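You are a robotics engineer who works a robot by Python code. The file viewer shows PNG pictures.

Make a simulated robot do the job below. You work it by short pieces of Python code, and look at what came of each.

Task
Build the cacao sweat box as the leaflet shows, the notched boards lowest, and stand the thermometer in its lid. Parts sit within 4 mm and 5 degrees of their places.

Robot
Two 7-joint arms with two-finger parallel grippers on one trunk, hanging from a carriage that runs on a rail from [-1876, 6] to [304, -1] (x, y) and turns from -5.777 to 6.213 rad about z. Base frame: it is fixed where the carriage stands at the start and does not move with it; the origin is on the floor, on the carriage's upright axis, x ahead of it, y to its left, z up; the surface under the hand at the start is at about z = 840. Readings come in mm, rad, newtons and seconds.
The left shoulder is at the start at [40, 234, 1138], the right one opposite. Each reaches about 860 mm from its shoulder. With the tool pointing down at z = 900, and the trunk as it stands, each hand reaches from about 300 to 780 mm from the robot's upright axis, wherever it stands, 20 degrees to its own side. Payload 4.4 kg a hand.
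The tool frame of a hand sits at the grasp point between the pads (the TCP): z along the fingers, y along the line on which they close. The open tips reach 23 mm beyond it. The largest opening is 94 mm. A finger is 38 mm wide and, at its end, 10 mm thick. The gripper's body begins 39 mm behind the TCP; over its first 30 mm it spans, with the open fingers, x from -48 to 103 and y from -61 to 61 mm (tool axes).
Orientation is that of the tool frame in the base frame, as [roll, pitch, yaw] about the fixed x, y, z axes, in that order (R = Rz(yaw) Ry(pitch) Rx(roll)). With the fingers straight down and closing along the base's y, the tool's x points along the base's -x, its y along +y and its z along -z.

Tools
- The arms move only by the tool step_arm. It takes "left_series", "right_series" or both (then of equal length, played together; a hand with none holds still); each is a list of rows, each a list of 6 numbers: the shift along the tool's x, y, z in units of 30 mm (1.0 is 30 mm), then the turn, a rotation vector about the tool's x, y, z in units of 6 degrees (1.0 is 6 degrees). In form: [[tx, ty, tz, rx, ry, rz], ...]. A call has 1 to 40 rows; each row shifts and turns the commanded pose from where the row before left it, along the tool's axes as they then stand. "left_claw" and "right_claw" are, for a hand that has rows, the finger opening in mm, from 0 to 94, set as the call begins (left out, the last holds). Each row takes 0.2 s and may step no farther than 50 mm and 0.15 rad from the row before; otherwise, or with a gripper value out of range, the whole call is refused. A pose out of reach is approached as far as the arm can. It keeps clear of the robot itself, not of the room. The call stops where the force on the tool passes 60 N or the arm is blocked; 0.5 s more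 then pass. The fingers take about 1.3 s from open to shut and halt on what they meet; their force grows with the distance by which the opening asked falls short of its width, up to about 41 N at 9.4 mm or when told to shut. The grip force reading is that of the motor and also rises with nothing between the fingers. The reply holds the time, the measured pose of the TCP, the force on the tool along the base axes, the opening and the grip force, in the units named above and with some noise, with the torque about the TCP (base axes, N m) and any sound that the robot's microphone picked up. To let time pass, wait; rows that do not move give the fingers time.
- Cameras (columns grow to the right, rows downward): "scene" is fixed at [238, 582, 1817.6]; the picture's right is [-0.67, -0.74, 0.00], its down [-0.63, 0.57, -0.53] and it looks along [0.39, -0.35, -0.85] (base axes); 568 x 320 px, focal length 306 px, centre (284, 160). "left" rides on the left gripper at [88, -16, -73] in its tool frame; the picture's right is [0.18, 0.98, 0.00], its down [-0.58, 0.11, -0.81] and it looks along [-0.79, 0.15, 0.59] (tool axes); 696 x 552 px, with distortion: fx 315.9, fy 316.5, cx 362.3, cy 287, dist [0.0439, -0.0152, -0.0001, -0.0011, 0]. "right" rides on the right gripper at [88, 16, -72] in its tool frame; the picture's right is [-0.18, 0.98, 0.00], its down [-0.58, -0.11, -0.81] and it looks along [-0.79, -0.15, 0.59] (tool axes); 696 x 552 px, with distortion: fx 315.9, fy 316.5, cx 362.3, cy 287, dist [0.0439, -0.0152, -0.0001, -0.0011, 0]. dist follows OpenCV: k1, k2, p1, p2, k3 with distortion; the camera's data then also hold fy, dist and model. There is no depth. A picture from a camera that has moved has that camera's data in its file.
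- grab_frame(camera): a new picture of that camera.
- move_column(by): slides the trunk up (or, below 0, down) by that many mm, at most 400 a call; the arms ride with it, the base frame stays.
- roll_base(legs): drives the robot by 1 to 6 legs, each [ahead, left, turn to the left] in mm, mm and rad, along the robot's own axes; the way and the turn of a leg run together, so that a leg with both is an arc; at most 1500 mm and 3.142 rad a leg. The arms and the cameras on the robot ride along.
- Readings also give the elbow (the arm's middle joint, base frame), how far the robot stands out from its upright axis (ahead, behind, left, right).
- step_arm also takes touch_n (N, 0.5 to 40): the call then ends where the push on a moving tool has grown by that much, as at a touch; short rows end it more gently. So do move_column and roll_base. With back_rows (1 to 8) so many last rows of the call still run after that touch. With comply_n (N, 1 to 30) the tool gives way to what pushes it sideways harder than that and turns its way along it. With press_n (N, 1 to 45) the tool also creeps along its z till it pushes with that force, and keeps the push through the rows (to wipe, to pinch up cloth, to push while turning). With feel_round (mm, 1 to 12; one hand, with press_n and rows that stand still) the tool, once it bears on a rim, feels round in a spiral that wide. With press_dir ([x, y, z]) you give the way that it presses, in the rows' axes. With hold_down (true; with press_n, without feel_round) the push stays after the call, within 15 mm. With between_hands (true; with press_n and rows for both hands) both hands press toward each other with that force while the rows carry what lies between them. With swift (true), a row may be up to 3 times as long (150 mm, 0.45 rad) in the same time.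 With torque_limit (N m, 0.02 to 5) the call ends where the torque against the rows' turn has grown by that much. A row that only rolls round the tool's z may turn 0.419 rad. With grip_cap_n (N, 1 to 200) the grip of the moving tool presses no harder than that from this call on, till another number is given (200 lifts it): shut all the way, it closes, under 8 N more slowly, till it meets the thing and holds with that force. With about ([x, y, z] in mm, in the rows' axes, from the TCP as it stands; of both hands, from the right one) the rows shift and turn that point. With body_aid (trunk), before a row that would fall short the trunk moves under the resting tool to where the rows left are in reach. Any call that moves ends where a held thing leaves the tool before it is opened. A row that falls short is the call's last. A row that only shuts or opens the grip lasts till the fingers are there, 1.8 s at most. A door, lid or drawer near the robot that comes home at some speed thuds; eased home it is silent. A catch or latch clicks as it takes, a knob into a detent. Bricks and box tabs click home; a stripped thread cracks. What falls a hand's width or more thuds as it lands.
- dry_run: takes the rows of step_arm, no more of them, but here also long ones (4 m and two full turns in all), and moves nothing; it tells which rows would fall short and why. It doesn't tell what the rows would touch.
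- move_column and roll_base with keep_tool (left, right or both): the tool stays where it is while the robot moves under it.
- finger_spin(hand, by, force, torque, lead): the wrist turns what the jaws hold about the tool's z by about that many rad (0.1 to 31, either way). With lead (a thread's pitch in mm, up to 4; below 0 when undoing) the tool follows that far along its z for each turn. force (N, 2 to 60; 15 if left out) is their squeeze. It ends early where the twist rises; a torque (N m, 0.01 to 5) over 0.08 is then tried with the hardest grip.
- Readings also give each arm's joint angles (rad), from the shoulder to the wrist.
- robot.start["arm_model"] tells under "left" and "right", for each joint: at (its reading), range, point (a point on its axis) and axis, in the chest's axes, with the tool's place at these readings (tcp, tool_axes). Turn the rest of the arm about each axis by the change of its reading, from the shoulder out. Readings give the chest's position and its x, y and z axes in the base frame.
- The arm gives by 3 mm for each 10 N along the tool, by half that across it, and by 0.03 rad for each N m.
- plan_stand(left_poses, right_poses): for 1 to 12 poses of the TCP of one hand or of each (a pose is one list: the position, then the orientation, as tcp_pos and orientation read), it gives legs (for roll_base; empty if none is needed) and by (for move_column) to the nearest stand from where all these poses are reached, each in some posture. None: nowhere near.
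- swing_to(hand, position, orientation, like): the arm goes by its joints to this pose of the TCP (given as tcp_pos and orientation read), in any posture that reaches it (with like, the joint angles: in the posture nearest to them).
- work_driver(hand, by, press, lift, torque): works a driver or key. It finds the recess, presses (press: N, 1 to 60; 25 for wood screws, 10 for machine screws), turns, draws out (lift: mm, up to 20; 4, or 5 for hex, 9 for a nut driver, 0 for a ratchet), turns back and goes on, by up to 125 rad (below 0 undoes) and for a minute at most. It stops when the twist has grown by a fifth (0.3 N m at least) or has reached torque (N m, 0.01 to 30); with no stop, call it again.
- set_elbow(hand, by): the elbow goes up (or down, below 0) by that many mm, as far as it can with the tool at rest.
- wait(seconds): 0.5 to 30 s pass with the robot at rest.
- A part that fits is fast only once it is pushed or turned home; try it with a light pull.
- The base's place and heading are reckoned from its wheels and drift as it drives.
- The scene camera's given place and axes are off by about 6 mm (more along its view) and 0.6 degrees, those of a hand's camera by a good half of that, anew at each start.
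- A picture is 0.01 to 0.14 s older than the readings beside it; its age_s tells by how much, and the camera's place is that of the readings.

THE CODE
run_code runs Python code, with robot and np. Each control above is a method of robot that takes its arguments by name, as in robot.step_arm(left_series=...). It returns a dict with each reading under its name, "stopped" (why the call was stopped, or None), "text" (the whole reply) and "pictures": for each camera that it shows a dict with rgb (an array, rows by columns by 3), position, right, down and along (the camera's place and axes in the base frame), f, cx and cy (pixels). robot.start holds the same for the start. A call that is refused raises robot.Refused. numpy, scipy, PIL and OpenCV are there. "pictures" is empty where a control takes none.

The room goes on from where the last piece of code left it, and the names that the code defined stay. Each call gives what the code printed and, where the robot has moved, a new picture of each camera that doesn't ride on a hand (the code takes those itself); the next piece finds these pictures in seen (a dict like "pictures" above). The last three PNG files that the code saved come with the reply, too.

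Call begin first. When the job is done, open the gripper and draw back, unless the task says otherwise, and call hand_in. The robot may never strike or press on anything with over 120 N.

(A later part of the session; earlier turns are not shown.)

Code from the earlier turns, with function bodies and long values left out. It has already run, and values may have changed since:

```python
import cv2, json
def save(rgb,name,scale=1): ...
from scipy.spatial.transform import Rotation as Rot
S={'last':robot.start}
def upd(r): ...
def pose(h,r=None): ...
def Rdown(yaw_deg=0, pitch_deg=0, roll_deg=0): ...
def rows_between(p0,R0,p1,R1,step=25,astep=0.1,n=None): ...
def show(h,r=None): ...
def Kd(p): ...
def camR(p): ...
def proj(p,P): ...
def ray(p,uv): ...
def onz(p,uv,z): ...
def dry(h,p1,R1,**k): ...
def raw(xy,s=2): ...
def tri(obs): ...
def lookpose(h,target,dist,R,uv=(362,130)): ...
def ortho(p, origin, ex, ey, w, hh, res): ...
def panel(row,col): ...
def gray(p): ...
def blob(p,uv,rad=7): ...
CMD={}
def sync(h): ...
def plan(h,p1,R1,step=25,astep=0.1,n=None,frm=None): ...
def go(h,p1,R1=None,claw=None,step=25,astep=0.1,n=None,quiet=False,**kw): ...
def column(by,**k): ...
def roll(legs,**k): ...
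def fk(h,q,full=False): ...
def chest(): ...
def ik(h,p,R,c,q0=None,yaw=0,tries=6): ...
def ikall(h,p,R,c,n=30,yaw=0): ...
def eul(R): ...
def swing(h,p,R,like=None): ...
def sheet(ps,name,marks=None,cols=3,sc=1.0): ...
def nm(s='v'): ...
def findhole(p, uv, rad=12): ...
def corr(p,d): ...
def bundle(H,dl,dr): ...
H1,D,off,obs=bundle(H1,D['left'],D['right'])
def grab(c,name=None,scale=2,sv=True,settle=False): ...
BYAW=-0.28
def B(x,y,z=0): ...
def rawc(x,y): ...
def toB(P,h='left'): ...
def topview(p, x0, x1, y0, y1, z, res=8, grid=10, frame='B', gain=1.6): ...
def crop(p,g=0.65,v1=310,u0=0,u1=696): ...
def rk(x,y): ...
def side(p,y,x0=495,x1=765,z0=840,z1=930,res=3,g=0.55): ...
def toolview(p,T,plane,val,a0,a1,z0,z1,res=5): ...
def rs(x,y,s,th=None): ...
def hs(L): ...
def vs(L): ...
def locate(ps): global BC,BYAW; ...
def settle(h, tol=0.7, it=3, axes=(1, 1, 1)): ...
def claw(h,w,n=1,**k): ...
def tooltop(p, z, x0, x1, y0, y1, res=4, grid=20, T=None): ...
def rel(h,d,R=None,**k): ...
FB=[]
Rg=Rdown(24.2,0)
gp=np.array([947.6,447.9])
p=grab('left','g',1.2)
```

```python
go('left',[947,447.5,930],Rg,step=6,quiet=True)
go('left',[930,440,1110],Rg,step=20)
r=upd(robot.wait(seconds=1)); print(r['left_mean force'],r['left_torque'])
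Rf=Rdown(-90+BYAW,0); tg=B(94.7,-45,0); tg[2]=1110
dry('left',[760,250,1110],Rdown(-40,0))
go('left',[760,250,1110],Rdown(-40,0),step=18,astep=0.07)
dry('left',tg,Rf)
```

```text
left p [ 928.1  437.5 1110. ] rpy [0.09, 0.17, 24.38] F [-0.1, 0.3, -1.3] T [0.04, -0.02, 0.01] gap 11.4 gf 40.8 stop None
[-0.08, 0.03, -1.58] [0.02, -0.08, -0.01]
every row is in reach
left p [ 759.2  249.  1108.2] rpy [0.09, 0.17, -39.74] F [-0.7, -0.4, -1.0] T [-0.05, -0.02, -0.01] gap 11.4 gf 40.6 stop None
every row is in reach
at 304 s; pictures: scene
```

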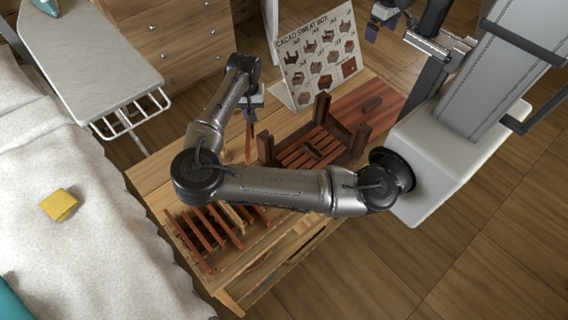

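```python
go('left',tg,Rf,step=15,astep=0.07)
tg[2]=1084; go('left',tg,Rf,step=5,touch_n=3)
def observe(h,target,dist,yaw,pit,uv=(362,120),rol=0,via=None):
    R=Rdown(yaw,pit,rol); tt=lookpose(h,target,dist,R,uv)
    d=robot.dry_run(**{h+'_series':plan(h,tt,R)[:40]})
    if 'every row' not in d['text']: print(tt,d['text']); return None
    go(h,tt,R,quiet=True); upd(robot.wait(seconds=0.5)); p=grab(h); p['other']=pose('left' if h=='right' else 'right'); print('cam',p['position'],'tcp',tt); return p
o1=observe('right',B(94.7,-118,140),230,82,30)
if o1: save(crop(o1,0.7),nm(),2.3)
show('left')
```

```text
left p [ 709.2   50.9 1111.4] rpy [-0.15, -0.06, -90.27] F [0.0, -0.3, -1.0] T [-0.08, 0.06, 0.02] gap 11.4 gf 41.3 stop None
left p [ 707.8   49.4 1083.6] rpy [-0.26, -0.06, -90.27] F [-0.6, -0.3, -1.8] T [-0.06, 0.0, 0.03] gap 11.4 gf 41.5 stop None
[ 694.4  -97.7 1126.6] right hand would fall short: row 16 (row 16: joint 7 at its end (1 is at the shoulder); short by 9.0 mm and 0.087 rad; another posture of the arm reaches the last pose; with body_aid the robot looks for a place from which the rows are in reach)
left p [ 707.8   49.4 1083.6] rpy [-0.26, -0.06, -90.27] F [-0.6, -0.3, -1.8] T [-0.06, 0.0, 0.03] gap 11.4 gf 41.5 stop None
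at 309 s; pictures: scene
```

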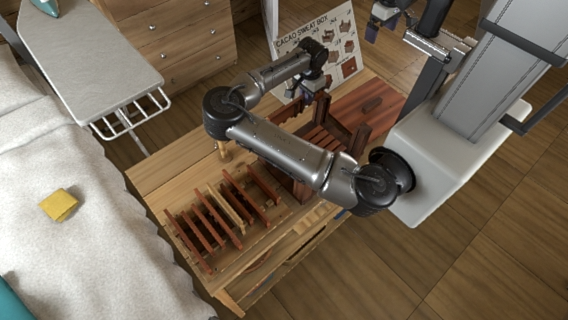

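```python
R=Rdown(60,35); pt=np.array([660,-330,1230.])
go('right',pt,R)
q0=np.array(S['last']['right_joint angles']); print(q0.round(2).tolist())
q1=q0.copy(); q1[4]+=np.pi; q1[5]*=-1; q1[6]+=np.pi; print(q1.round(2).tolist())
for s in np.linspace(0,1,7): print(fk('right',q0+s*(q1-q0))[0]+chest()[0])
```

```text
** not at goal: None ['right hand out of reach, approached as far as the arm can: row 12 (row 12: joint 6, 7 at its end (1 is at the shoulder); short by 7.0 mm and 0.087 rad)']
right p [ 661.9 -324.9 1228.2] rpy [1.75, -32.66, 54.41] F [0.2, -0.7, -0.2] T [0.0, -0.01, -0.01] gap 94.3 gf 0.0 stop None
[0.89, 0.95, 0.01, 2.22, -1.31, 2.01, -3.01]
[0.89, 0.95, 0.01, 2.22, 1.83, -2.01, 0.13]
[ 660.2 -325.7 1228.3]
[ 609.7 -244.  1319.2]
[ 585.5 -259.1 1440.6]
[ 648.3 -319.9 1501.2]
[ 738.5 -341.5 1449.1]
[ 748.2 -318.7 1326.9]
[ 660.2 -325.7 1228.3]
at 314 s; pictures: scene
```

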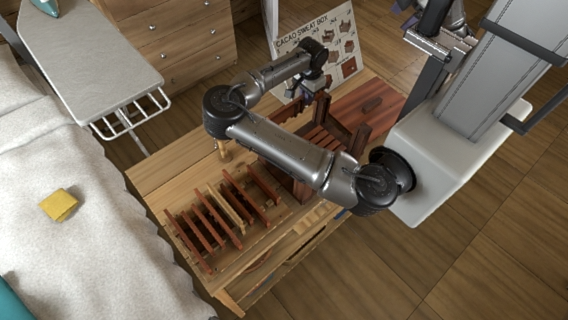

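```python
print(S['last']['right_elbow'],chest()[0])
R=Rdown(80,25); pt=np.array([680,-280,1170.])
sols=ikall('right',pt,R,chest()[0],n=30)
for o in sols: print(o)
```

```text
[517.7, -538.9, 1086.5] [ 289.2   -0.4 1197. ]
([-0.23, 2.25, 0.26, 2.2, -0.66, 0.88, 2.24], [124.0, -521.0, 229.0], 0.31)
([-0.23, 2.25, 0.26, 2.2, 2.48, -0.88, -0.9], [124.0, -521.0, 228.0], 0.32)
([-0.22, 2.27, 0.24, 2.2, 2.51, -0.86, -0.93], [123.0, -516.0, 234.0], 0.29)
([-0.17, 2.52, 0.04, 2.2, -0.28, 0.74, 1.86], [123.0, -453.0, 294.0], 0.05)
([-0.17, 2.52, 0.04, 2.2, -0.28, 0.74, 1.86], [123.0, -453.0, 294.0], 0.05)
([-0.17, 2.52, 0.04, 2.2, -0.28, 0.74, 1.86], [123.0, -453.0, 294.0], 0.05)
([0.92, 0.92, -0.29, 2.2, 1.82, -1.96, -0.24], [244.0, -527.0, -117.0], 0.05)
([1.09, 1.11, -0.57, 2.2, -1.25, 1.73, 2.83], [212.0, -563.0, -61.0], 0.17)
([1.32, 1.22, -0.88, 2.2, -1.2, 1.58, 2.77], [192.0, -577.0, -18.0], 0.23)
([1.39, 1.24, -0.97, 2.2, 1.96, -1.55, -0.38], [188.0, -580.0, -9.0], 0.32)
([2.17, 1.27, -1.87, 2.2, -1.07, 1.31, 2.65], [159.0, -584.0, 70.0], 0.32)
([2.66, -0.35, 2.46, 2.2, 1.03, 1.25, 0.55], [229.0, -124.0, 306.0], 0.05)
([2.66, -0.35, 2.46, 2.2, 1.03, 1.25, 0.55], [229.0, -124.0, 306.0], 0.05)
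([2.68, 1.15, -2.49, 2.2, -0.93, 1.11, 2.51], [139.0, -568.0, 142.0], 0.08)
([2.69, -0.3, 2.52, 2.2, 1.0, 1.19, 0.59], [220.0, -140.0, 316.0], 0.05)
([2.69, 1.14, -2.52, 2.2, -0.92, 1.09, 2.5], [138.0, -567.0, 146.0], 0.05)
([2.69, 1.14, -2.52, 2.2, -0.92, 1.09, 2.5], [138.0, -567.0, 146.0], 0.05)
([2.7, 1.14, -2.52, 2.2, 2.23, -1.09, -0.65], [138.0, -567.0, 146.0], 0.05)
at 314 s; pictures: none, as the robot has not moved
```

```python
pt=np.array([680,-300,1200.]); R=Rdown(80,25)
e,q1=ik('right',pt,R,chest()[0],q0=[2.17,1.27,-1.87,2.2,2.07,-1.31,-0.49],tries=1); print(e,q1.round(2).tolist())
q0=np.array(S['last']['right_joint angles'])
ok=True
for s in np.linspace(0,1,9):
    a,_,pts=fk('right',q0+s*(q1-q0),True); print(a+chest()[0],pts[3]+chest()[0]); ok&=(a+chest()[0])[2]>1150 and (a+chest()[0])[1]<-130
if ok: swing('right',pt,R,like=q1)
```

```text
8.373426526887968e-05 [2.22, 1.3, -1.84, 2.14, 2.13, -1.4, -0.54]
[ 660.2 -325.7 1228.3] [ 518.7 -539.1 1084.3]
[ 621.  -240.7 1277.5] [ 527.9 -544.3 1120.1]
[ 584.5 -193.5 1348.1] [ 529.6 -549.8 1154.3]
[ 595.  -175.6 1422.2] [ 524.8 -555.4 1185.7]
[ 659.  -176.1 1461.5] [ 514.3 -561.4 1213.1]
[ 740.7 -193.4 1436.3] [ 499.2 -567.6 1235.7]
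[ 786.4 -226.4 1353.9] [ 480.7 -574.1 1252.8]
[ 762.7 -265.3 1257.9] [ 460.  -580.6 1264.1]
[ 680. -300. 1200.] [ 438.5 -587.  1269.3]
right p [ 680.2 -299.7 1200.3] rpy [-0.21, -25.15, 79.96] F [0.1, -0.1, 0.2] T [0.02, -0.03, 0.03] gap 94.3 gf 0.0 stop None
[2.142, 1.307, -1.744, 2.143, 2.121, -1.424, -0.52] [439.4, -586.3, 1261.0]
at 319 s; pictures: scene
```

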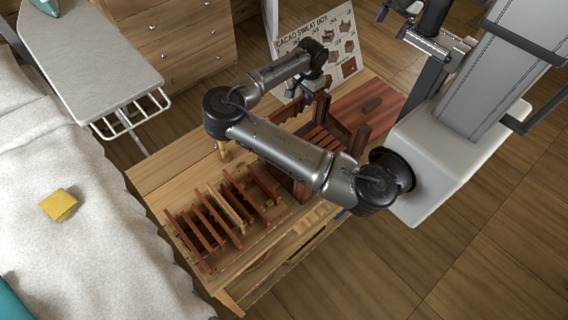

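```python
o1=observe('right',B(94.7,-118,140),230,92,30)
o2=observe('right',B(94.7,-118,140),250,35,35)
save(vs([crop(o,0.7) for o in (o1,o2) if o]),nm(),2.2)
show('left')
```

```text
cam [ 697.9 -214.8 1152.5] tcp [ 708.1  -98.8 1126.6]
[ 619.1  -77.3 1129.1] right hand would fall short: row 8, 9, 10 (row 8: joint 4 at its end (1 is at the shoulder); short by 9.0 mm and 0.087 rad; the last pose is in reach with the trunk moved by -100.0 mm; with body_aid the robot looks for a place from which the rows are in reach)
left p [ 708.    49.6 1083.9] rpy [-0.15, -0.06, -90.27] F [-0.4, -0.2, -0.5] T [-0.06, 0.0, -0.03] gap 11.4 gf 40.7 stop None
at 322 s; pictures: scene, v_031.png
```

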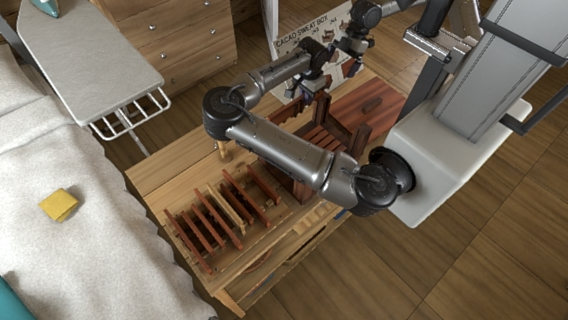

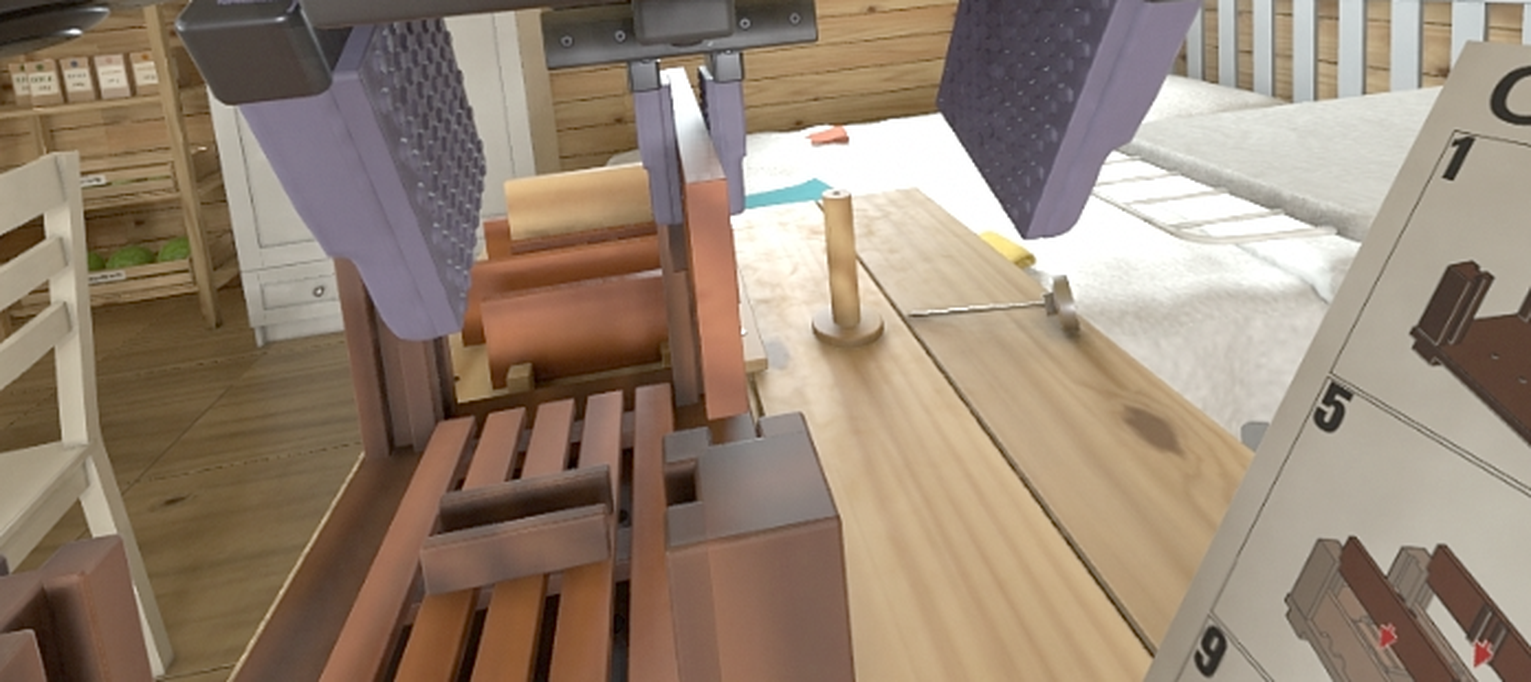

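```python
PT=140.
def post_outline(sx,sy):
    o=[(117,156.4),(117,112.3),(101.8,112.3),(101.8,121.3),(87.6,121.3),(87.6,112.3),(72.8,112.3),(72.8,127.2),(81.8,127.2),(81.8,141.4),(72.8,141.4),(72.8,156.4),(117,156.4)]
    return np.array([B(sx*x,sy*y,PT) for x,y in o])
def board_edges(T,cx,L,ztop,H,th=12,cy=0):
    t,R=T; c=[[cx+a*L/2,cy+b*th/2,z] for z in (ztop,ztop+H) for a,b in ((1,1),(1,-1),(-1,-1),(-1,1))]
    P=np.array([t+R@x for x in c])
    return [P[[0,1,2,3,0]],P[[4,5,6,7,4]]]+[P[[i,i+4]] for i in range(4)]
def zoom(p,centre,half=45,sc=8,lines=(),g=0.75):
    o_=off if p['hand']=='right' else 0
    cu,cv_=np.round(proj(p,centre+o_)[0]).astype(int)
    im=np.pad(np.asarray(p['rgb']),((200,200),(200,200),(0,0)))[cv_-half+200:cv_+half+201,cu-half+200:cu+half+201][::-1,::-1]
    im=cv2.resize(((im/255.)**g*255).astype(np.uint8),None,fx=sc,fy=sc,interpolation=cv2.INTER_CUBIC)
    for P,col in lines:
        for a,b in zip(P[:-1],P[1:]):
            uv=proj(p,np.linspace(a,b,max(3,int(np.linalg.norm(a-b)/1.0)))+o_)
            xy=(np.array([cu+half,cv_+half])-uv+0.5)*sc-0.5
            for x,y in xy:
                if -5<x<im.shape[1] and -5<y<im.shape[0]: cv2.circle(im,(int(round(x)),int(round(y))),1,col,-1)
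    return im,(cu+half,cv_+half,sc)
def unz(z,xy): return np.array(z[:2])-((np.array(xy,float)+0.5)/z[2]-0.5)
POSTS=lambda: [(post_outline(a,b),(0,255,0)) for a in (1,-1) for b in (1,-1)]
o2=observe('right',B(94.7,-118,140),250,40,18)
held=dict(cx=44.3,L=240,ztop=-7.7,H=68)
def views(os_,centres,overlay=True,half=45,sc=8):
    rows=[];Z=[]
    for c_ in centres:
        row=[]
        for o in os_:
            L=POSTS()+[(e,(0,255,255)) for e in board_edges(o['other'],**held)] if overlay else []
            im,z=zoom(o,c_,half,sc,L); row.append(im); Z.append(z)
        rows.append(hs(row))
    save(vs(rows),nm()); return Z
Z=views([o for o in (o1,o2) if o],[B(94.7,-118,140),B(94.7,118,140)])
```

```text
cam [ 559.2 -116.2 1200.9] tcp [ 653.2  -60.7 1155. ]
at 325 s; pictures: scene, v_032.png
```

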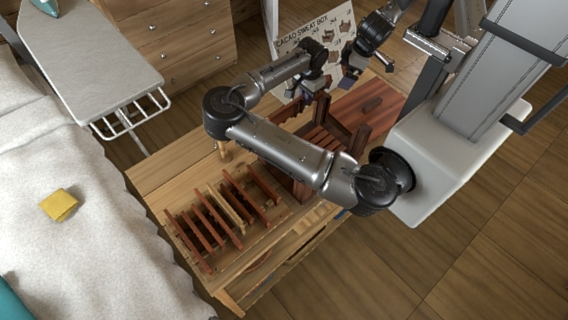

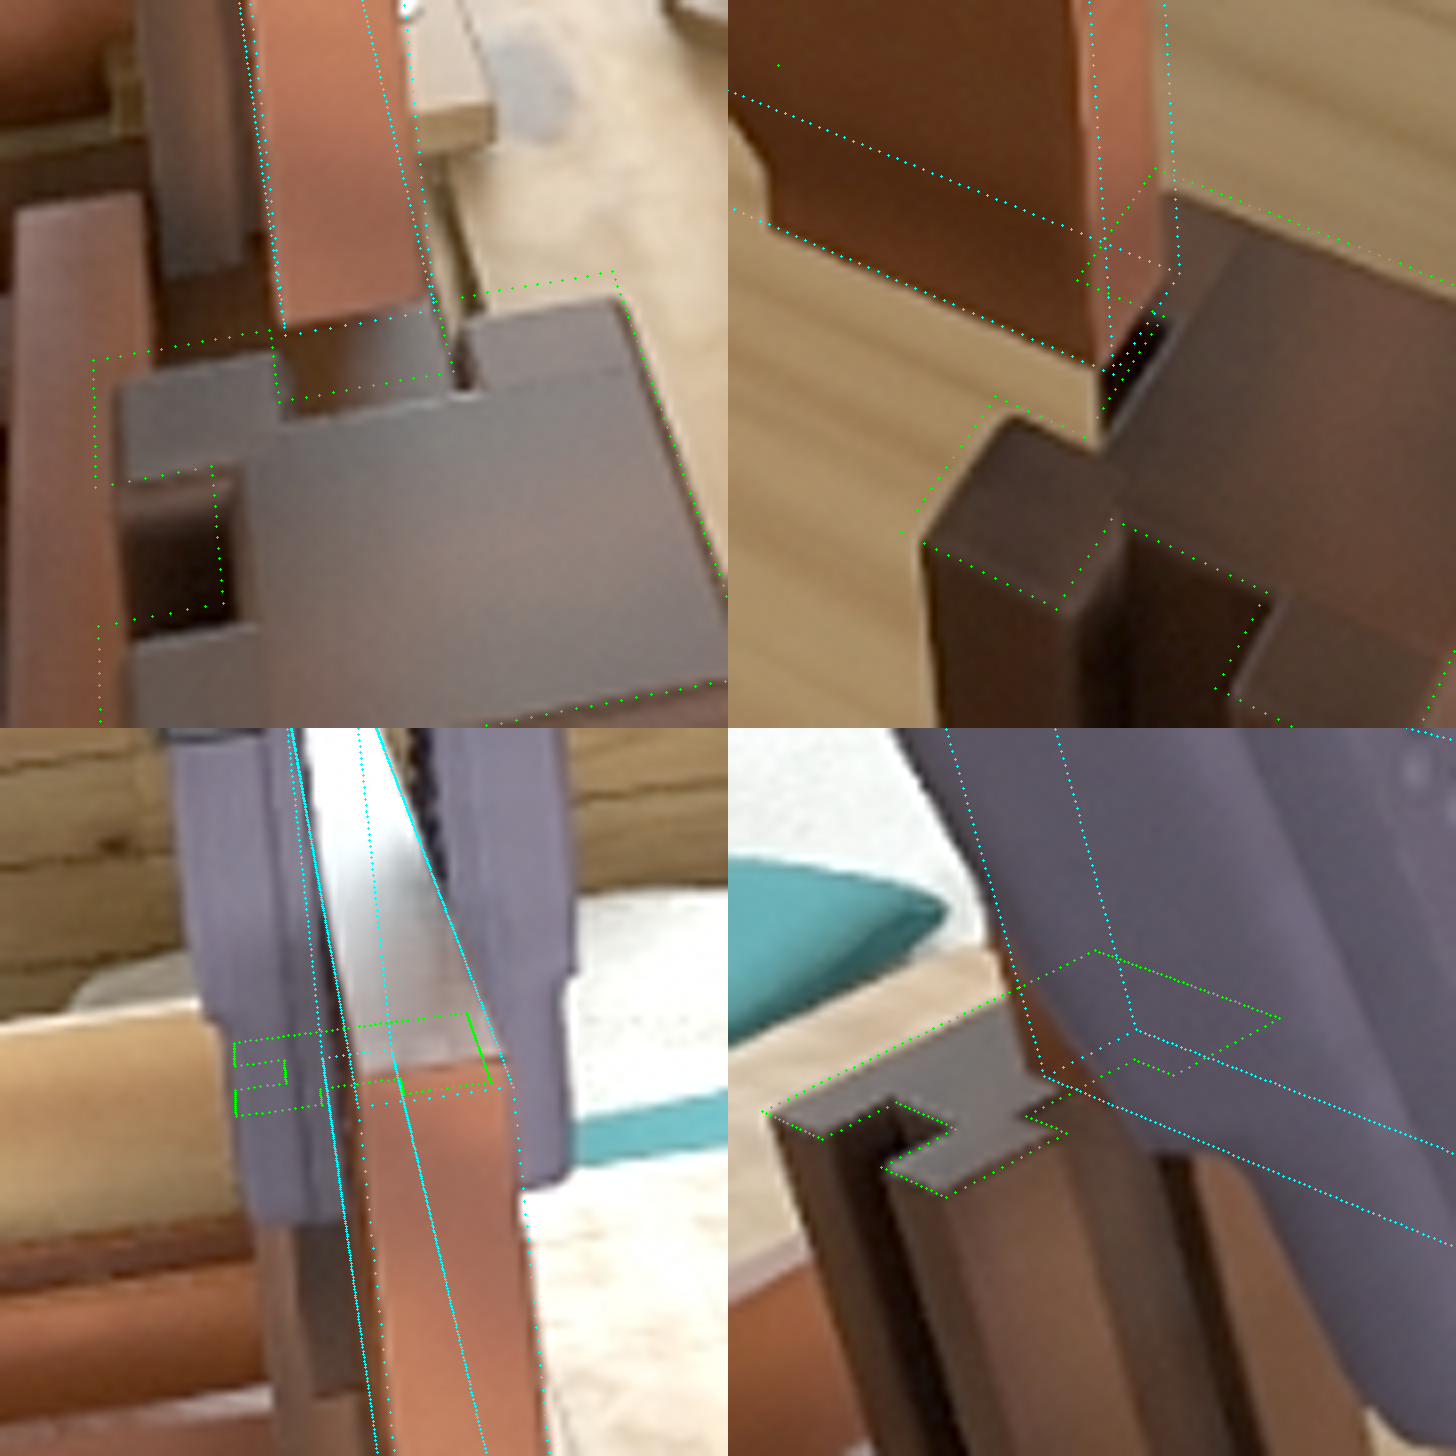

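```python
from scipy.ndimage import map_coordinates
def edgefit(p,segs,rng=7,st=0.25):
    # best 2D picture shift of the given 3D segments
    o_=off if p['hand']=='right' else 0
    im=cv2.GaussianBlur((np.asarray(p['rgb'])/255.).astype(np.float32)**0.6,(0,0),0.6)
    gx=cv2.Sobel(im,cv2.CV_32F,1,0,ksize=1); gy=cv2.Sobel(im,cv2.CV_32F,0,1,ksize=1)
    U=[];N=[]
    for a,b in segs:
        uv=proj(p,np.array([a,b])+o_); l=np.linalg.norm(uv[1]-uv[0])
        if l<2: continue
        s=np.linspace(0.08,0.92,max(3,int(l)))[:,None]; q=proj(p,a+(b-a)*s+o_); d=(uv[1]-uv[0])/l
        U.append(q); N.append(np.tile([-d[1],d[0]],(len(q),1)))
    U=np.vstack(U);N=np.vstack(N)
    sh=np.arange(-rng,rng+.01,st); DX,DY=np.meshgrid(sh,sh)
    X=(U[:,0][None]+DX.reshape(-1,1)); Y=(U[:,1][None]+DY.reshape(-1,1)); g2=0
    for ch in range(3):
        g2=g2+(map_coordinates(gx[...,ch],[Y,X],order=1)*N[:,0]+map_coordinates(gy[...,ch],[Y,X],order=1)*N[:,1])**2
    sc_=(g2**0.3).mean(1); k=sc_.argmax()
    return np.array([DX.ravel()[k],DY.ravel()[k]])
def shifted(p,s):
    q=dict(p); q['cx']=p['cx']+s[0]; q['cy']=p['cy']+s[1]; return q
def end_segs(T,sgn,cx,L,ztop,H,cam,th=12,cy=0,hh=25,ll=22):
    t,R=T; P=lambda a,b,z: t+R@np.array([cx+sgn*(L/2-a),cy+b*th/2,ztop+H-z])
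    cl=R.T@(cam-t); b=1 if cl[1]>cy else -1
    endvis=(cl[0]-(cx+sgn*L/2))*sgn>0
    s=[(P(0,b,0),P(0,b,hh))]
    if endvis: s+=[(P(0,1,0),P(0,-1,0)),(P(0,-b,0),P(0,-b,hh))]
    if abs(cl[1]-cy)>25: s+=[(P(0,b,0),P(ll,b,0))]
    return s,P(0,0,0)
def relfit(os_,sgn,post,show_=True,rng=7):
    A=[];b=[];tiles=[]
    for o in os_:
        po=post_outline(*post); s1=edgefit(o,list(zip(po[:-1],po[1:])),rng)
        segs,E=end_segs(o['other'],sgn,cam=o['position'],**held); s2=edgefit(shifted(o,s1),segs,rng)
        J=np.array([(proj(o,E+off+d)-proj(o,E+off))[0] for d in np.eye(3)]).T
        A.append(J); b.append(s2)
        im,z=zoom(o,E,45,8,[]); 
        for q,L,col in ((shifted(o,s1),list(zip(po[:-1],po[1:])),(0,255,0)),(shifted(o,s1+s2),segs,(0,255,255))):
            for a_,b_ in L:
                for x,y in (np.array(z[:2])-proj(q,np.linspace(a_,b_,int(np.linalg.norm(a_-b_))+2)+(off if o['hand']=='right' else 0))+0.5)*8-0.5: cv2.circle(im,(int(round(x)),int(round(y))),1,col,-1)
        tiles.append(im); print('shifts',s1,s2)
    A=np.vstack(A);b=np.concatenate(b)
    d=np.linalg.lstsq(np.vstack([A,np.eye(3)*0.08]),np.r_[b,0,0,0],rcond=None)[0]
    print('model end',toB(E),'corr',d,'=> end in box frame',toB(E+d),'res px',A@d-b)
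    if show_: save(hs(tiles),nm(),min(1,1500/(728*len(tiles))))
    return toB(E+d)
E=relfit([o1,o2],-1,(1,-1))
```

```text
shifts [-1.5 -2.2] [2.2 3.5]
shifts [-0.8 -2. ] [2.5 2. ]
model end [  94.6 -124.   147.1] corr [-1.   1.3  1.8] => end in box frame [  93.6 -122.7  148.9] res px [-0.1  0.2 -0.  -0.3]
at 325 s; pictures: v_033.png
```

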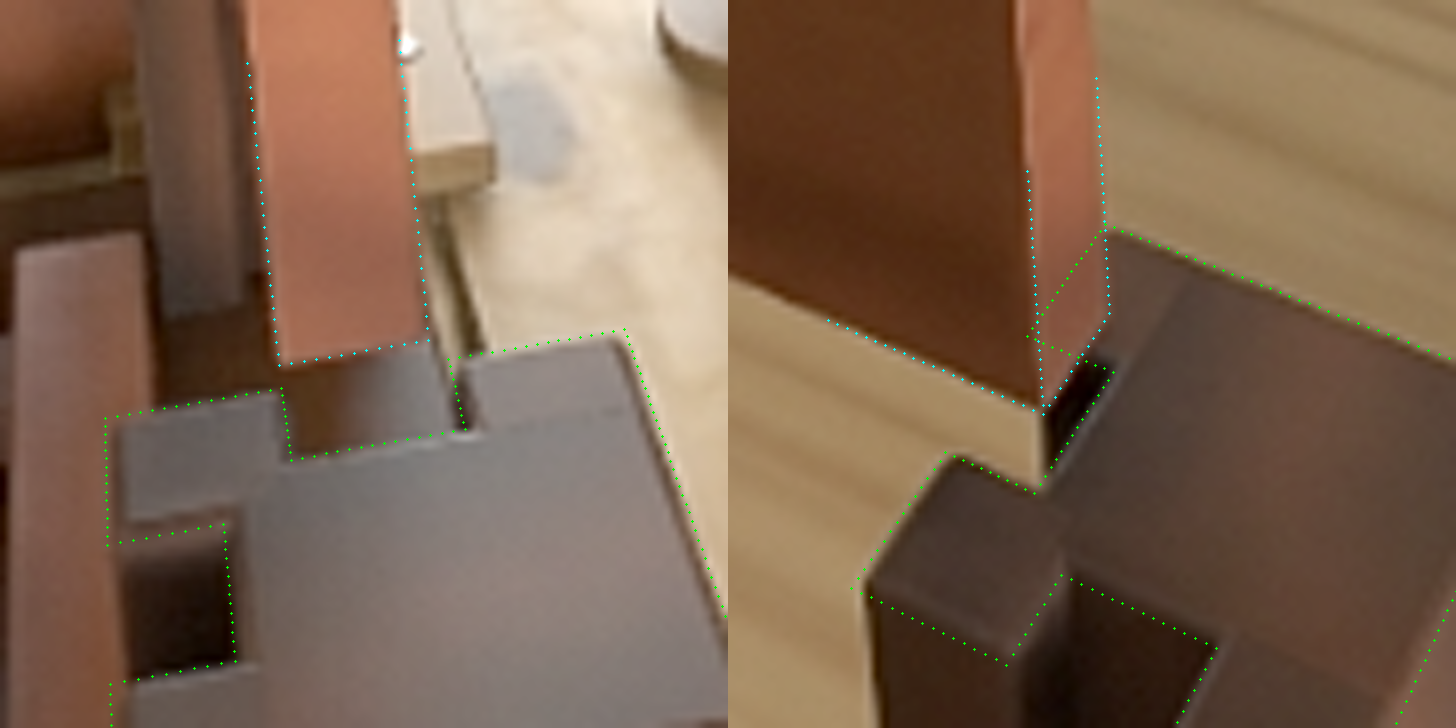

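```python
def post_outline(sx,sy):
    o=[(116.5,155.9),(116.5,112.7),(101.9,112.7),(101.9,121.5),(87.9,121.5),(87.9,112.7),(73.3,112.7),(73.3,127.3),(82.1,127.3),(82.1,141.3),(73.3,141.3),(73.3,155.9),(116.5,155.9)]
    return np.array([B(sx*x,sy*y,PT) for x,y in o])
def servo(h,goal,Rg=None,tol=0.45,it=6,gain=0.8,ztol=1.2,verbose=True,**kw):
    # drive the READING to goal with small steps
    for i in range(it):
        p,R=pose(h); e=np.array(goal)-p
        er=Rot.from_matrix(Rg@R.T).as_rotvec() if Rg is not None else np.zeros(3)
        if verbose: print('  e',e,np.degrees(er).round(2).tolist())
        if abs(e[:2]).max()<tol and abs(e[2])<ztol and abs(er).max()<0.0025: return True
        er=np.where(abs(er)<0.0025,0,er)
        r=go(h,CMD[h][0]+e*(1 if i==0 else gain),Rot.from_rotvec(er*0.8).as_matrix()@CMD[h][1],step=3,quiet=True,**kw)
        if r['stopped']: return False
        upd(robot.wait(seconds=0.5))
    p,R=pose(h); print('  e',np.array(goal)-p); return False
goal=pose('left')[0]+[1.3,2.7,-5]
servo('left',goal,Rf); show('left')
o2=grab('right'); o2['other']=pose('left')
o3=observe('right',B(94.7,118,140),385,60,33,uv=(350,150))
o1=observe('right',B(94.7,-118,140),230,92,30)
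E=relfit([o1,o2],-1,(1,-1))
if o3: E2=relfit([o3],1,(1,1))
```

```text
e [ 1.3  2.7 -5. ] [0.06, -0.15, -0.01]
  e [-0.1 -2.8  0.9] [0.06, -0.15, -0.01]
  e [ 1.1  0.2 -0.3] [0.06, -0.15, -0.01]
  e [-0.7  0.4 -0.4] [-0.17, 0.09, -0.01]
  e [ 0.2 -0.2 -1.7] [-0.17, 0.09, -0.01]
  e [ 0.8 -1.9  0.2] [0.17, 0.49, -0.01]
  e [-1.9  0.2  0.9]
left p [ 711.2   52.1 1077.8] rpy [0.09, 0.11, -90.33] F [0.1, -0.3, -1.7] T [-0.06, 0.0, 0.01] gap 11.4 gf 41.6 stop None
cam [ 495.   -55.8 1194.5] tcp [ 566.6   35.  1178.6]
cam [ 696.8 -214.6 1150. ] tcp [ 708.1  -98.8 1126.6]
shifts [-0.5 -0.8] [ 2.5 -2.2]
shifts [-0.5 -1.8] [0.2 0.2]
model end [  98.  -121.3  140.9] corr [-1.2 -0.7  0.1] => end in box frame [  96.8 -122.   141. ] res px [-0.8  1.4 -0.3 -1.7]
shifts [ 1.2 -1. ] [ 0.  -0.2]
model end [ 98.2 118.7 141.5] corr [-0.1 -0.1 -0.2] => end in box frame [ 98.1 118.6 141.3] res px [-0.  0.]
at 336 s; pictures: scene, v_034.png, v_035.png
```

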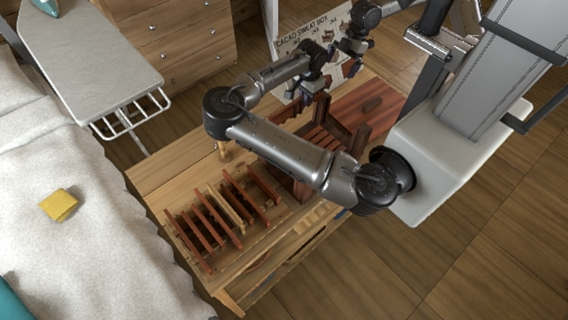

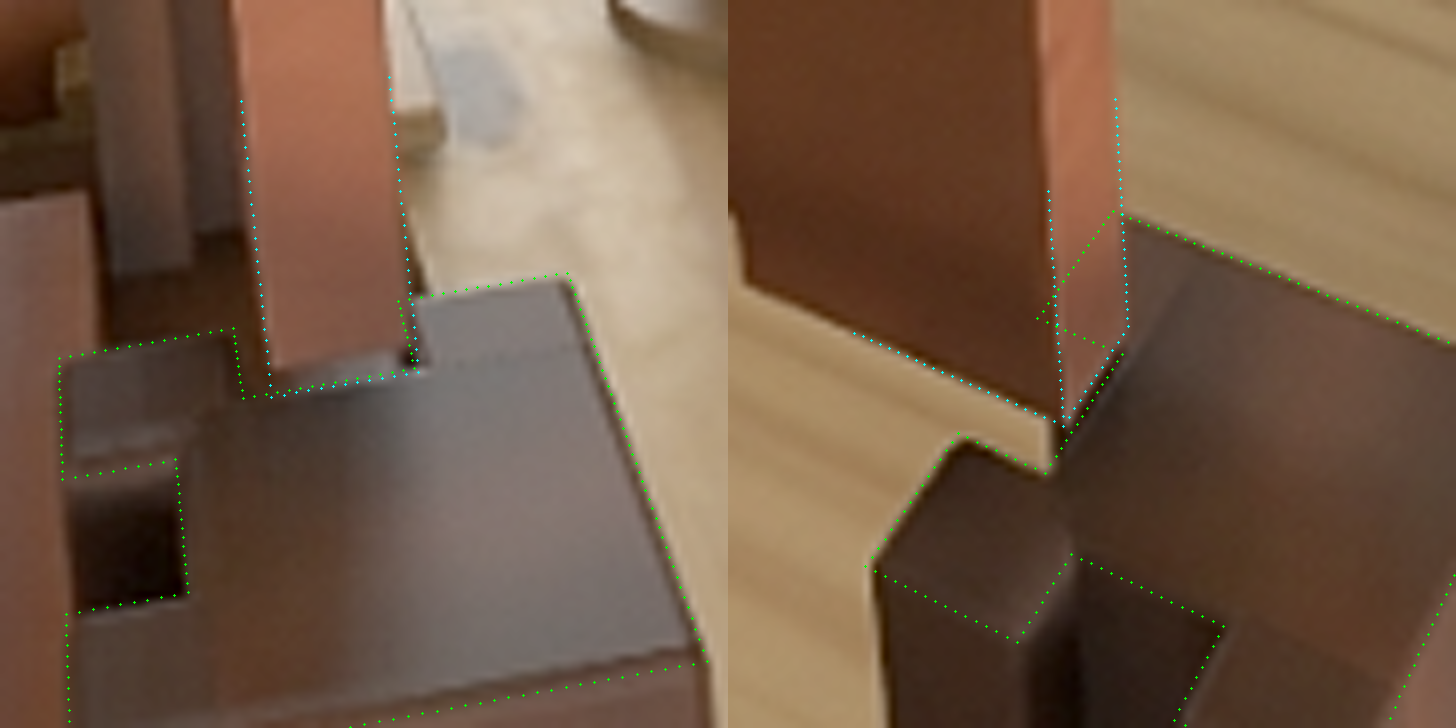

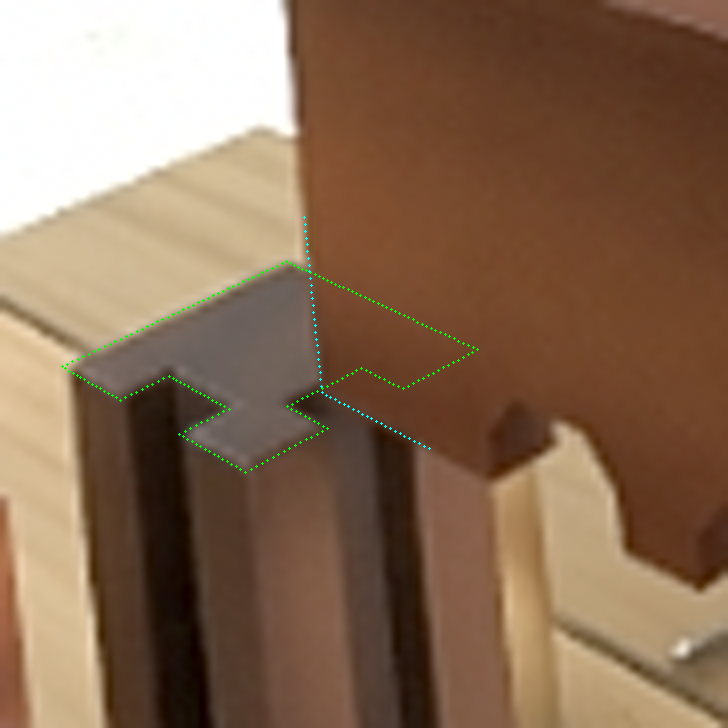

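```python
rel('left',[0,0,7],step=4); upd(robot.wait(seconds=0.5))
ref=grab('right'); T0=pose('left')
_,E0=end_segs(T0,-1,cam=ref['position'],**held)
J=np.array([(proj(ref,E0+d)-proj(ref,E0))[0] for d in np.eye(3)]).T; print(J.round(2).tolist())
def boardshift(p):
    segs,_=end_segs(T0,-1,cam=ref['position'],**held,hh=50); 
    po=post_outline(1,-1); s1=edgefit(p,list(zip(po[:-1],po[1:])),4,0.2)
    return edgefit(p,segs,6,0.1),s1
b0,_=boardshift(ref)
cum=np.zeros(3)
for d in [(0,0,0),(0,0,0),(0,0,0),(1,0,0),(1,0,0),(-1,0,0),(-1,0,0),(-1,0,0),(-1,0,0),(0,0,0),(2,0,0),(0,0,0)]:
    rel('left',d,quiet=True); upd(robot.wait(seconds=0.5)); cum+=d
    p=grab('right'); b,s1=boardshift(p); T=pose('left'); _,E1=end_segs(T,-1,cam=ref['position'],**held)
    print('cmd',cum,'read',E1-E0,'px from cmd',J@cum,'px from read',J@(E1-E0),'px seen',b-b0,'post',s1)
```

```text
left p [ 709.    50.  1083.3] rpy [0.09, 0.11, -90.33] F [0.8, 0.9, -1.7] T [-0.06, 0.02, -0.01] gap 11.4 gf 41.1 stop None
[[-1.55, 0.2, 0.15], [0.27, 0.98, 1.49]]
cmd [0. 0. 0.] read [ 0.  -0.1 -0.1] px from cmd [0. 0.] px from read [-0.  -0.2] px seen [ 0.1 -0.2] post [-0.6 -0.8]
cmd [0. 0. 0.] read [ 0.  -0.1 -0.1] px from cmd [0. 0.] px from read [-0.  -0.2] px seen [ 0.1 -0.2] post [-0.6 -0.8]
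cmd [0. 0. 0.] read [ 0.   0.  -0.1] px from cmd [0. 0.] px from read [-0.  -0.1] px seen [ 0.1 -0.2] post [-0.6 -0.8]
cmd [1. 0. 0.] read [ 2.  -0.3  1.4] px from cmd [-1.6  0.3] px from read [-2.9  2.3] px seen [-2.1  1.6] post [-0.6 -0.8]
cmd [2. 0. 0.] read [ 2.  -0.3  1.4] px from cmd [-3.1  0.5] px from read [-2.9  2.3] px seen [-2.2  1.5] post [-0.6 -0.8]
cmd [1. 0. 0.] read [ 2.  -0.3  1.4] px from cmd [-1.6  0.3] px from read [-2.9  2.3] px seen [-2.2  1.5] post [-0.6 -0.8]
cmd [0. 0. 0.] read [ 2.  -0.3  1.4] px from cmd [0. 0.] px from read [-2.9  2.3] px seen [-2.2  1.5] post [-0.6 -0.8]
cmd [-1.  0.  0.] read [0.8 1.4 0.3] px from cmd [ 1.6 -0.3] px from read [-0.9  2. ] px seen [1.4 0.5] post [-0.6 -0.8]
cmd [-2.  0.  0.] read [0.8 1.4 0.3] px from cmd [ 3.1 -0.5] px from read [-0.9  2. ] px seen [1.4 0.6] post [-0.6 -0.6]
cmd [-2.  0.  0.] read [0.8 1.4 0.3] px from cmd [ 3.1 -0.5] px from read [-0.9  2. ] px seen [1.3 0.4] post [-0.6 -0.8]
cmd [0. 0. 0.] read [ 1.8  1.8 -0.3] px from cmd [0. 0.] px from read [-2.5  1.8] px seen [-1.7  1. ] post [-0.6 -0.8]
cmd [0. 0. 0.] read [ 1.8  1.8 -0.3] px from cmd [0. 0.] px from read [-2.5  1.8] px seen [-1.6  1. ] post [-0.6 -0.8]
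at 348 s; pictures: scene
```

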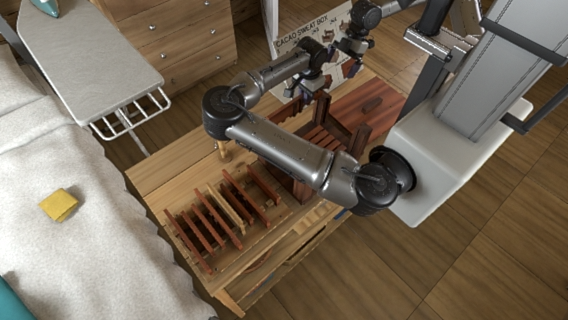

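```python
o1=grab('right'); o1['other']=pose('left')
o2=observe('right',B(94.7,-118,140),250,40,18)
E=relfit([o1,o2],-1,(1,-1)); show('left'); print(CMD['left'][0])
```

```text
cam [ 561.  -115.2 1200.8] tcp [ 653.2  -60.7 1155. ]
shifts [-0.8 -0.8] [1.2 3.8]
shifts [-1.  -0.5] [0.2 3.2]
model end [  97.6 -121.6  146.4] corr [-0.4 -0.2  3. ] => end in box frame [  97.1 -121.8  149.4] res px [-0.2  0.3 -0.  -0.4]
left p [ 710.8   51.8 1083.3] rpy [0.09, 0.11, -90.33] F [0.8, 0.4, -1.1] T [-0.07, 0.02, -0.03] gap 11.4 gf 41.0 stop None
[ 710.3   52.1 1085. ]
at 352 s; pictures: scene, v_036.png
```

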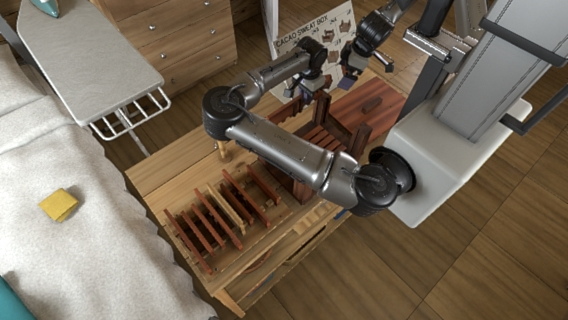

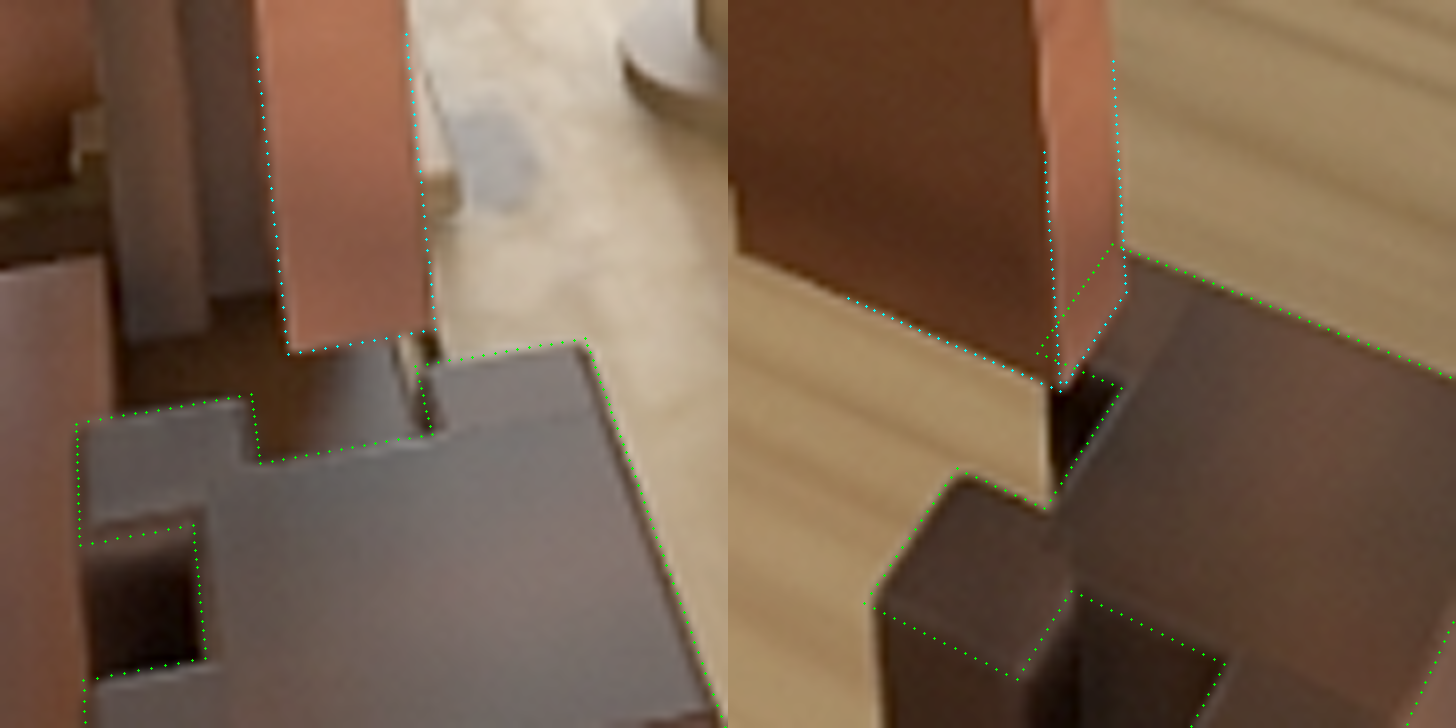

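```python
o1=observe('right',B(94.7,-118,140),230,92,30)
rel('left',[-2.2,1.8,-2],step=2,touch_n=2.5)
r=rel('left',[0,0,-22],step=2,touch_n=2.5)
upd(robot.wait(seconds=0.5)); show('left')
o1=grab('right'); o1['other']=pose('left'); save(zoom(o1,B(94.7,-118,150),80,5)[0],nm())
```

```text
cam [ 693.9 -215.3 1148.8] tcp [ 708.1  -98.8 1126.6]
left p [ 708.8   53.1 1082.2] rpy [0.09, 0.11, -90.33] F [-0.7, 0.1, -1.2] T [-0.06, -0.02, 0.0] gap 11.4 gf 40.9 stop None
left p [ 707.7   51.7 1060.1] rpy [0.09, 0.11, -90.27] F [0.2, 0.4, -1.1] T [-0.04, 0.03, 0.03] gap 11.4 gf 41.0 stop None
left p [ 707.7   51.6 1060. ] rpy [0.09, 0.11, -90.27] F [-0.3, 0.1, -0.8] T [-0.02, -0.01, 0.02] gap 11.4 gf 40.4 stop None
at 358 s; pictures: scene, v_037.png
```

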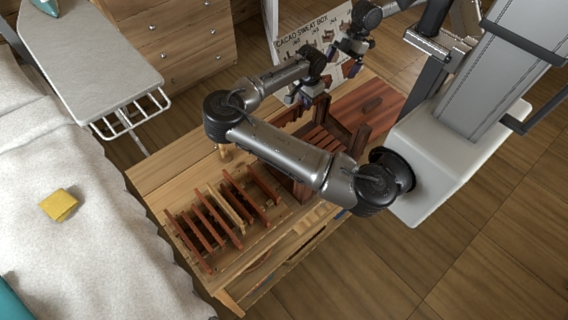

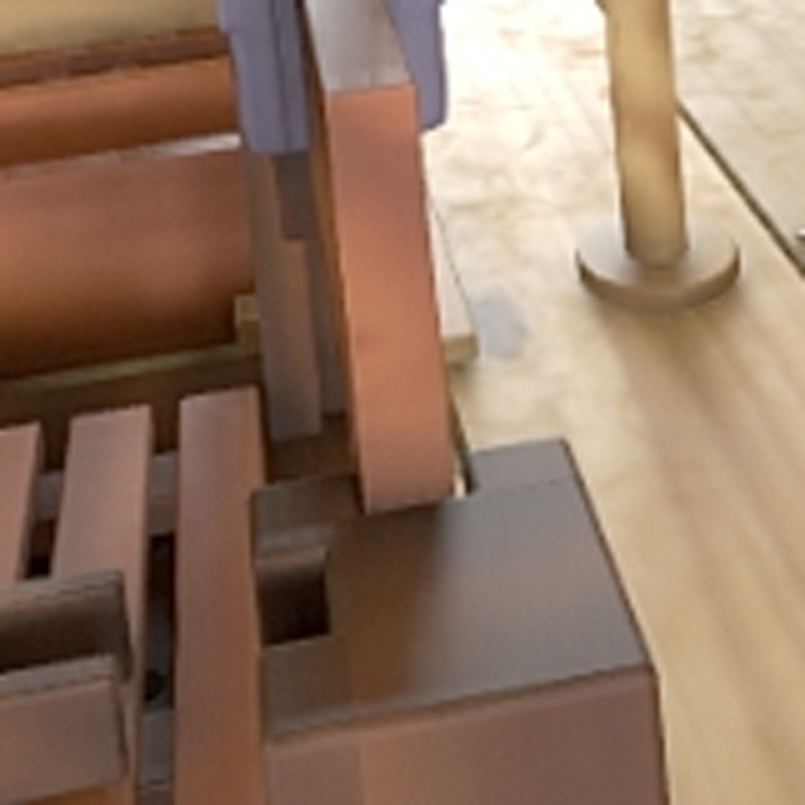

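```python
def slide_down(h,zfinal,slow=8,tn=6):
    for it in range(8):
        p,_=pose(h); dz=zfinal+slow-p[2]
        if dz>-1.5: break
        r=rel(h,[0,0,dz],step=4,touch_n=tn,quiet=True); show(h)
        if r['stopped']:
            r=upd(robot.wait(seconds=0.5)); print(r[h+'_mean force']); return False
    r=rel(h,[0,0,-slow-6],step=1.5,touch_n=4,quiet=True); r=upd(robot.wait(seconds=0.5)); show(h); print(r[h+'_mean force']); return True
slide_down('left',936.7)
o1=grab('right'); save(crop(o1,0.7),nm(),2)
```

```text
left p [708.1  53.7 946.5] rpy [0.09, 0.17, -90.33] F [-0.2, -0.2, -1.5] T [-0.06, -0.02, 0.0] gap 11.4 gf 41.3 stop None
left p [707.9  52.9 942.7] rpy [0.09, 0.17, -90.33] F [1.1, 0.2, -2.0] T [-0.04, -0.02, 0.02] gap 11.4 gf 41.1 stop None
** not at goal: stopped in row 7 (left hand): the force on the tool changed by as much as was asked; the commanded pose now lies on the row's line, as far along as the tool got []
left p [707.9  52.8 936.2] rpy [-0.03, 0.23, -90.27] F [-0.2, 0.7, -0.4] T [0.03, -0.02, 0.0] gap 11.4 gf 40.4 stop None
[0.32, 0.19, -0.03]
at 368 s; pictures: scene, v_038.png
```

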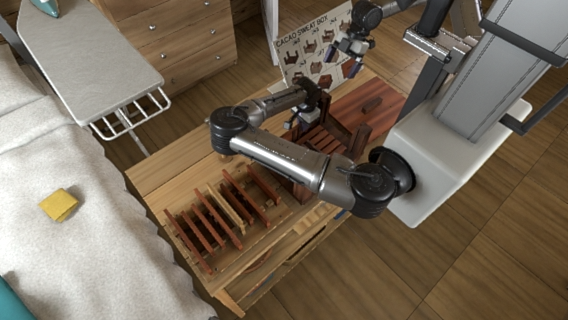

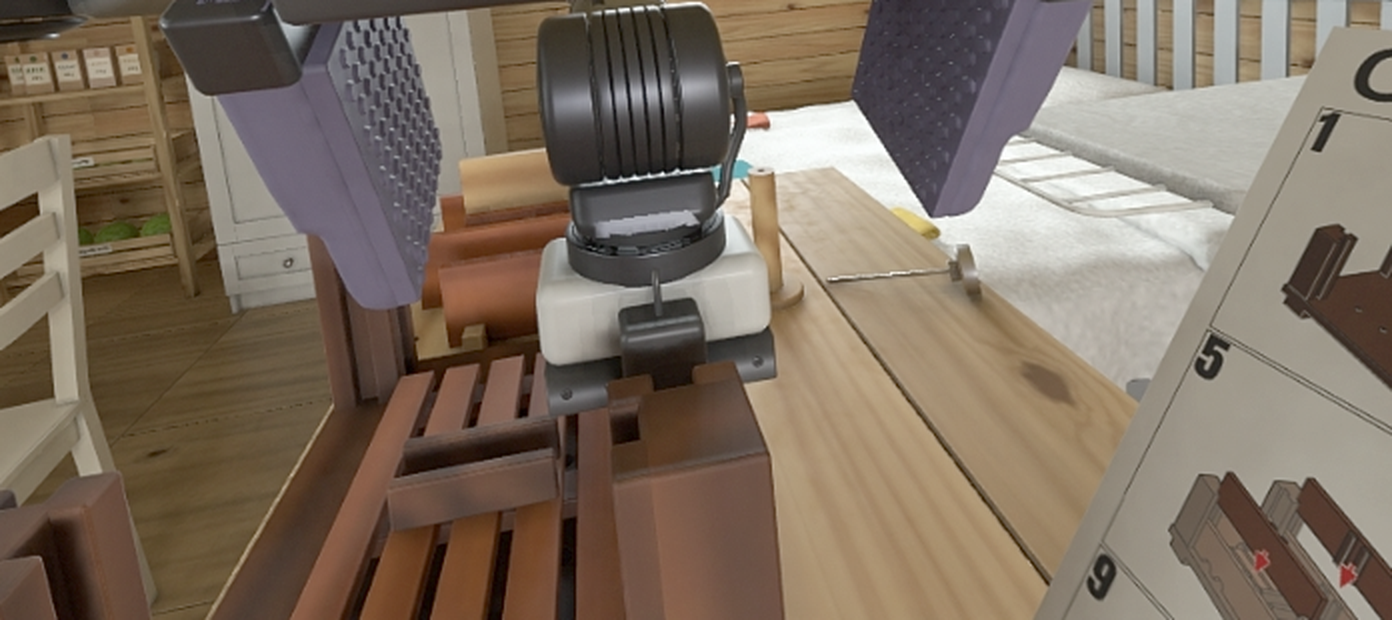

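```python
claw('left',28)
rel('left',[0,0,45],step=6,quiet=True,touch_n=5); rel('left',[0,0,140],quiet=True)
go('right',[700,-280,1190],Rdown(80,25),quiet=True)
go('left',[760,300,1150],Rdown(-10,0),quiet=True)
roll([[-140,0,0]]); show('left'); show('right')
o=observe('right',B(60,0,50),330,50,10)
save(crop(o,0.7),nm(),2)
```

```text
left p [708.1  53.  936.2] rpy [-0.38, -0.17, -90.1] F [-0.4, -0.1, 0.0] T [0.0, 0.0, 0.0] gap 28.4 gf 0.1 stop None
None [151.8, -0.8, 1198.6] [151.8, 1.2, 0.002]
left p [ 621.1  300.7 1148.1] rpy [-0.26, 0.0, -10.29] F [0.3, -0.8, 1.1] T [-0.01, 0.04, 0.0] gap 28.4 gf 0.1 stop None
right p [ 558.9 -280.1 1190. ] rpy [0.44, -24.69, 79.5] F [-0.5, 0.0, 0.5] T [0.0, 0.03, -0.02] gap 94.3 gf 0.0 stop None
cam [ 527.3  -35.9 1198.6] tcp [ 605.1   32.6 1138. ]
at 383 s; pictures: scene, v_039.png
```

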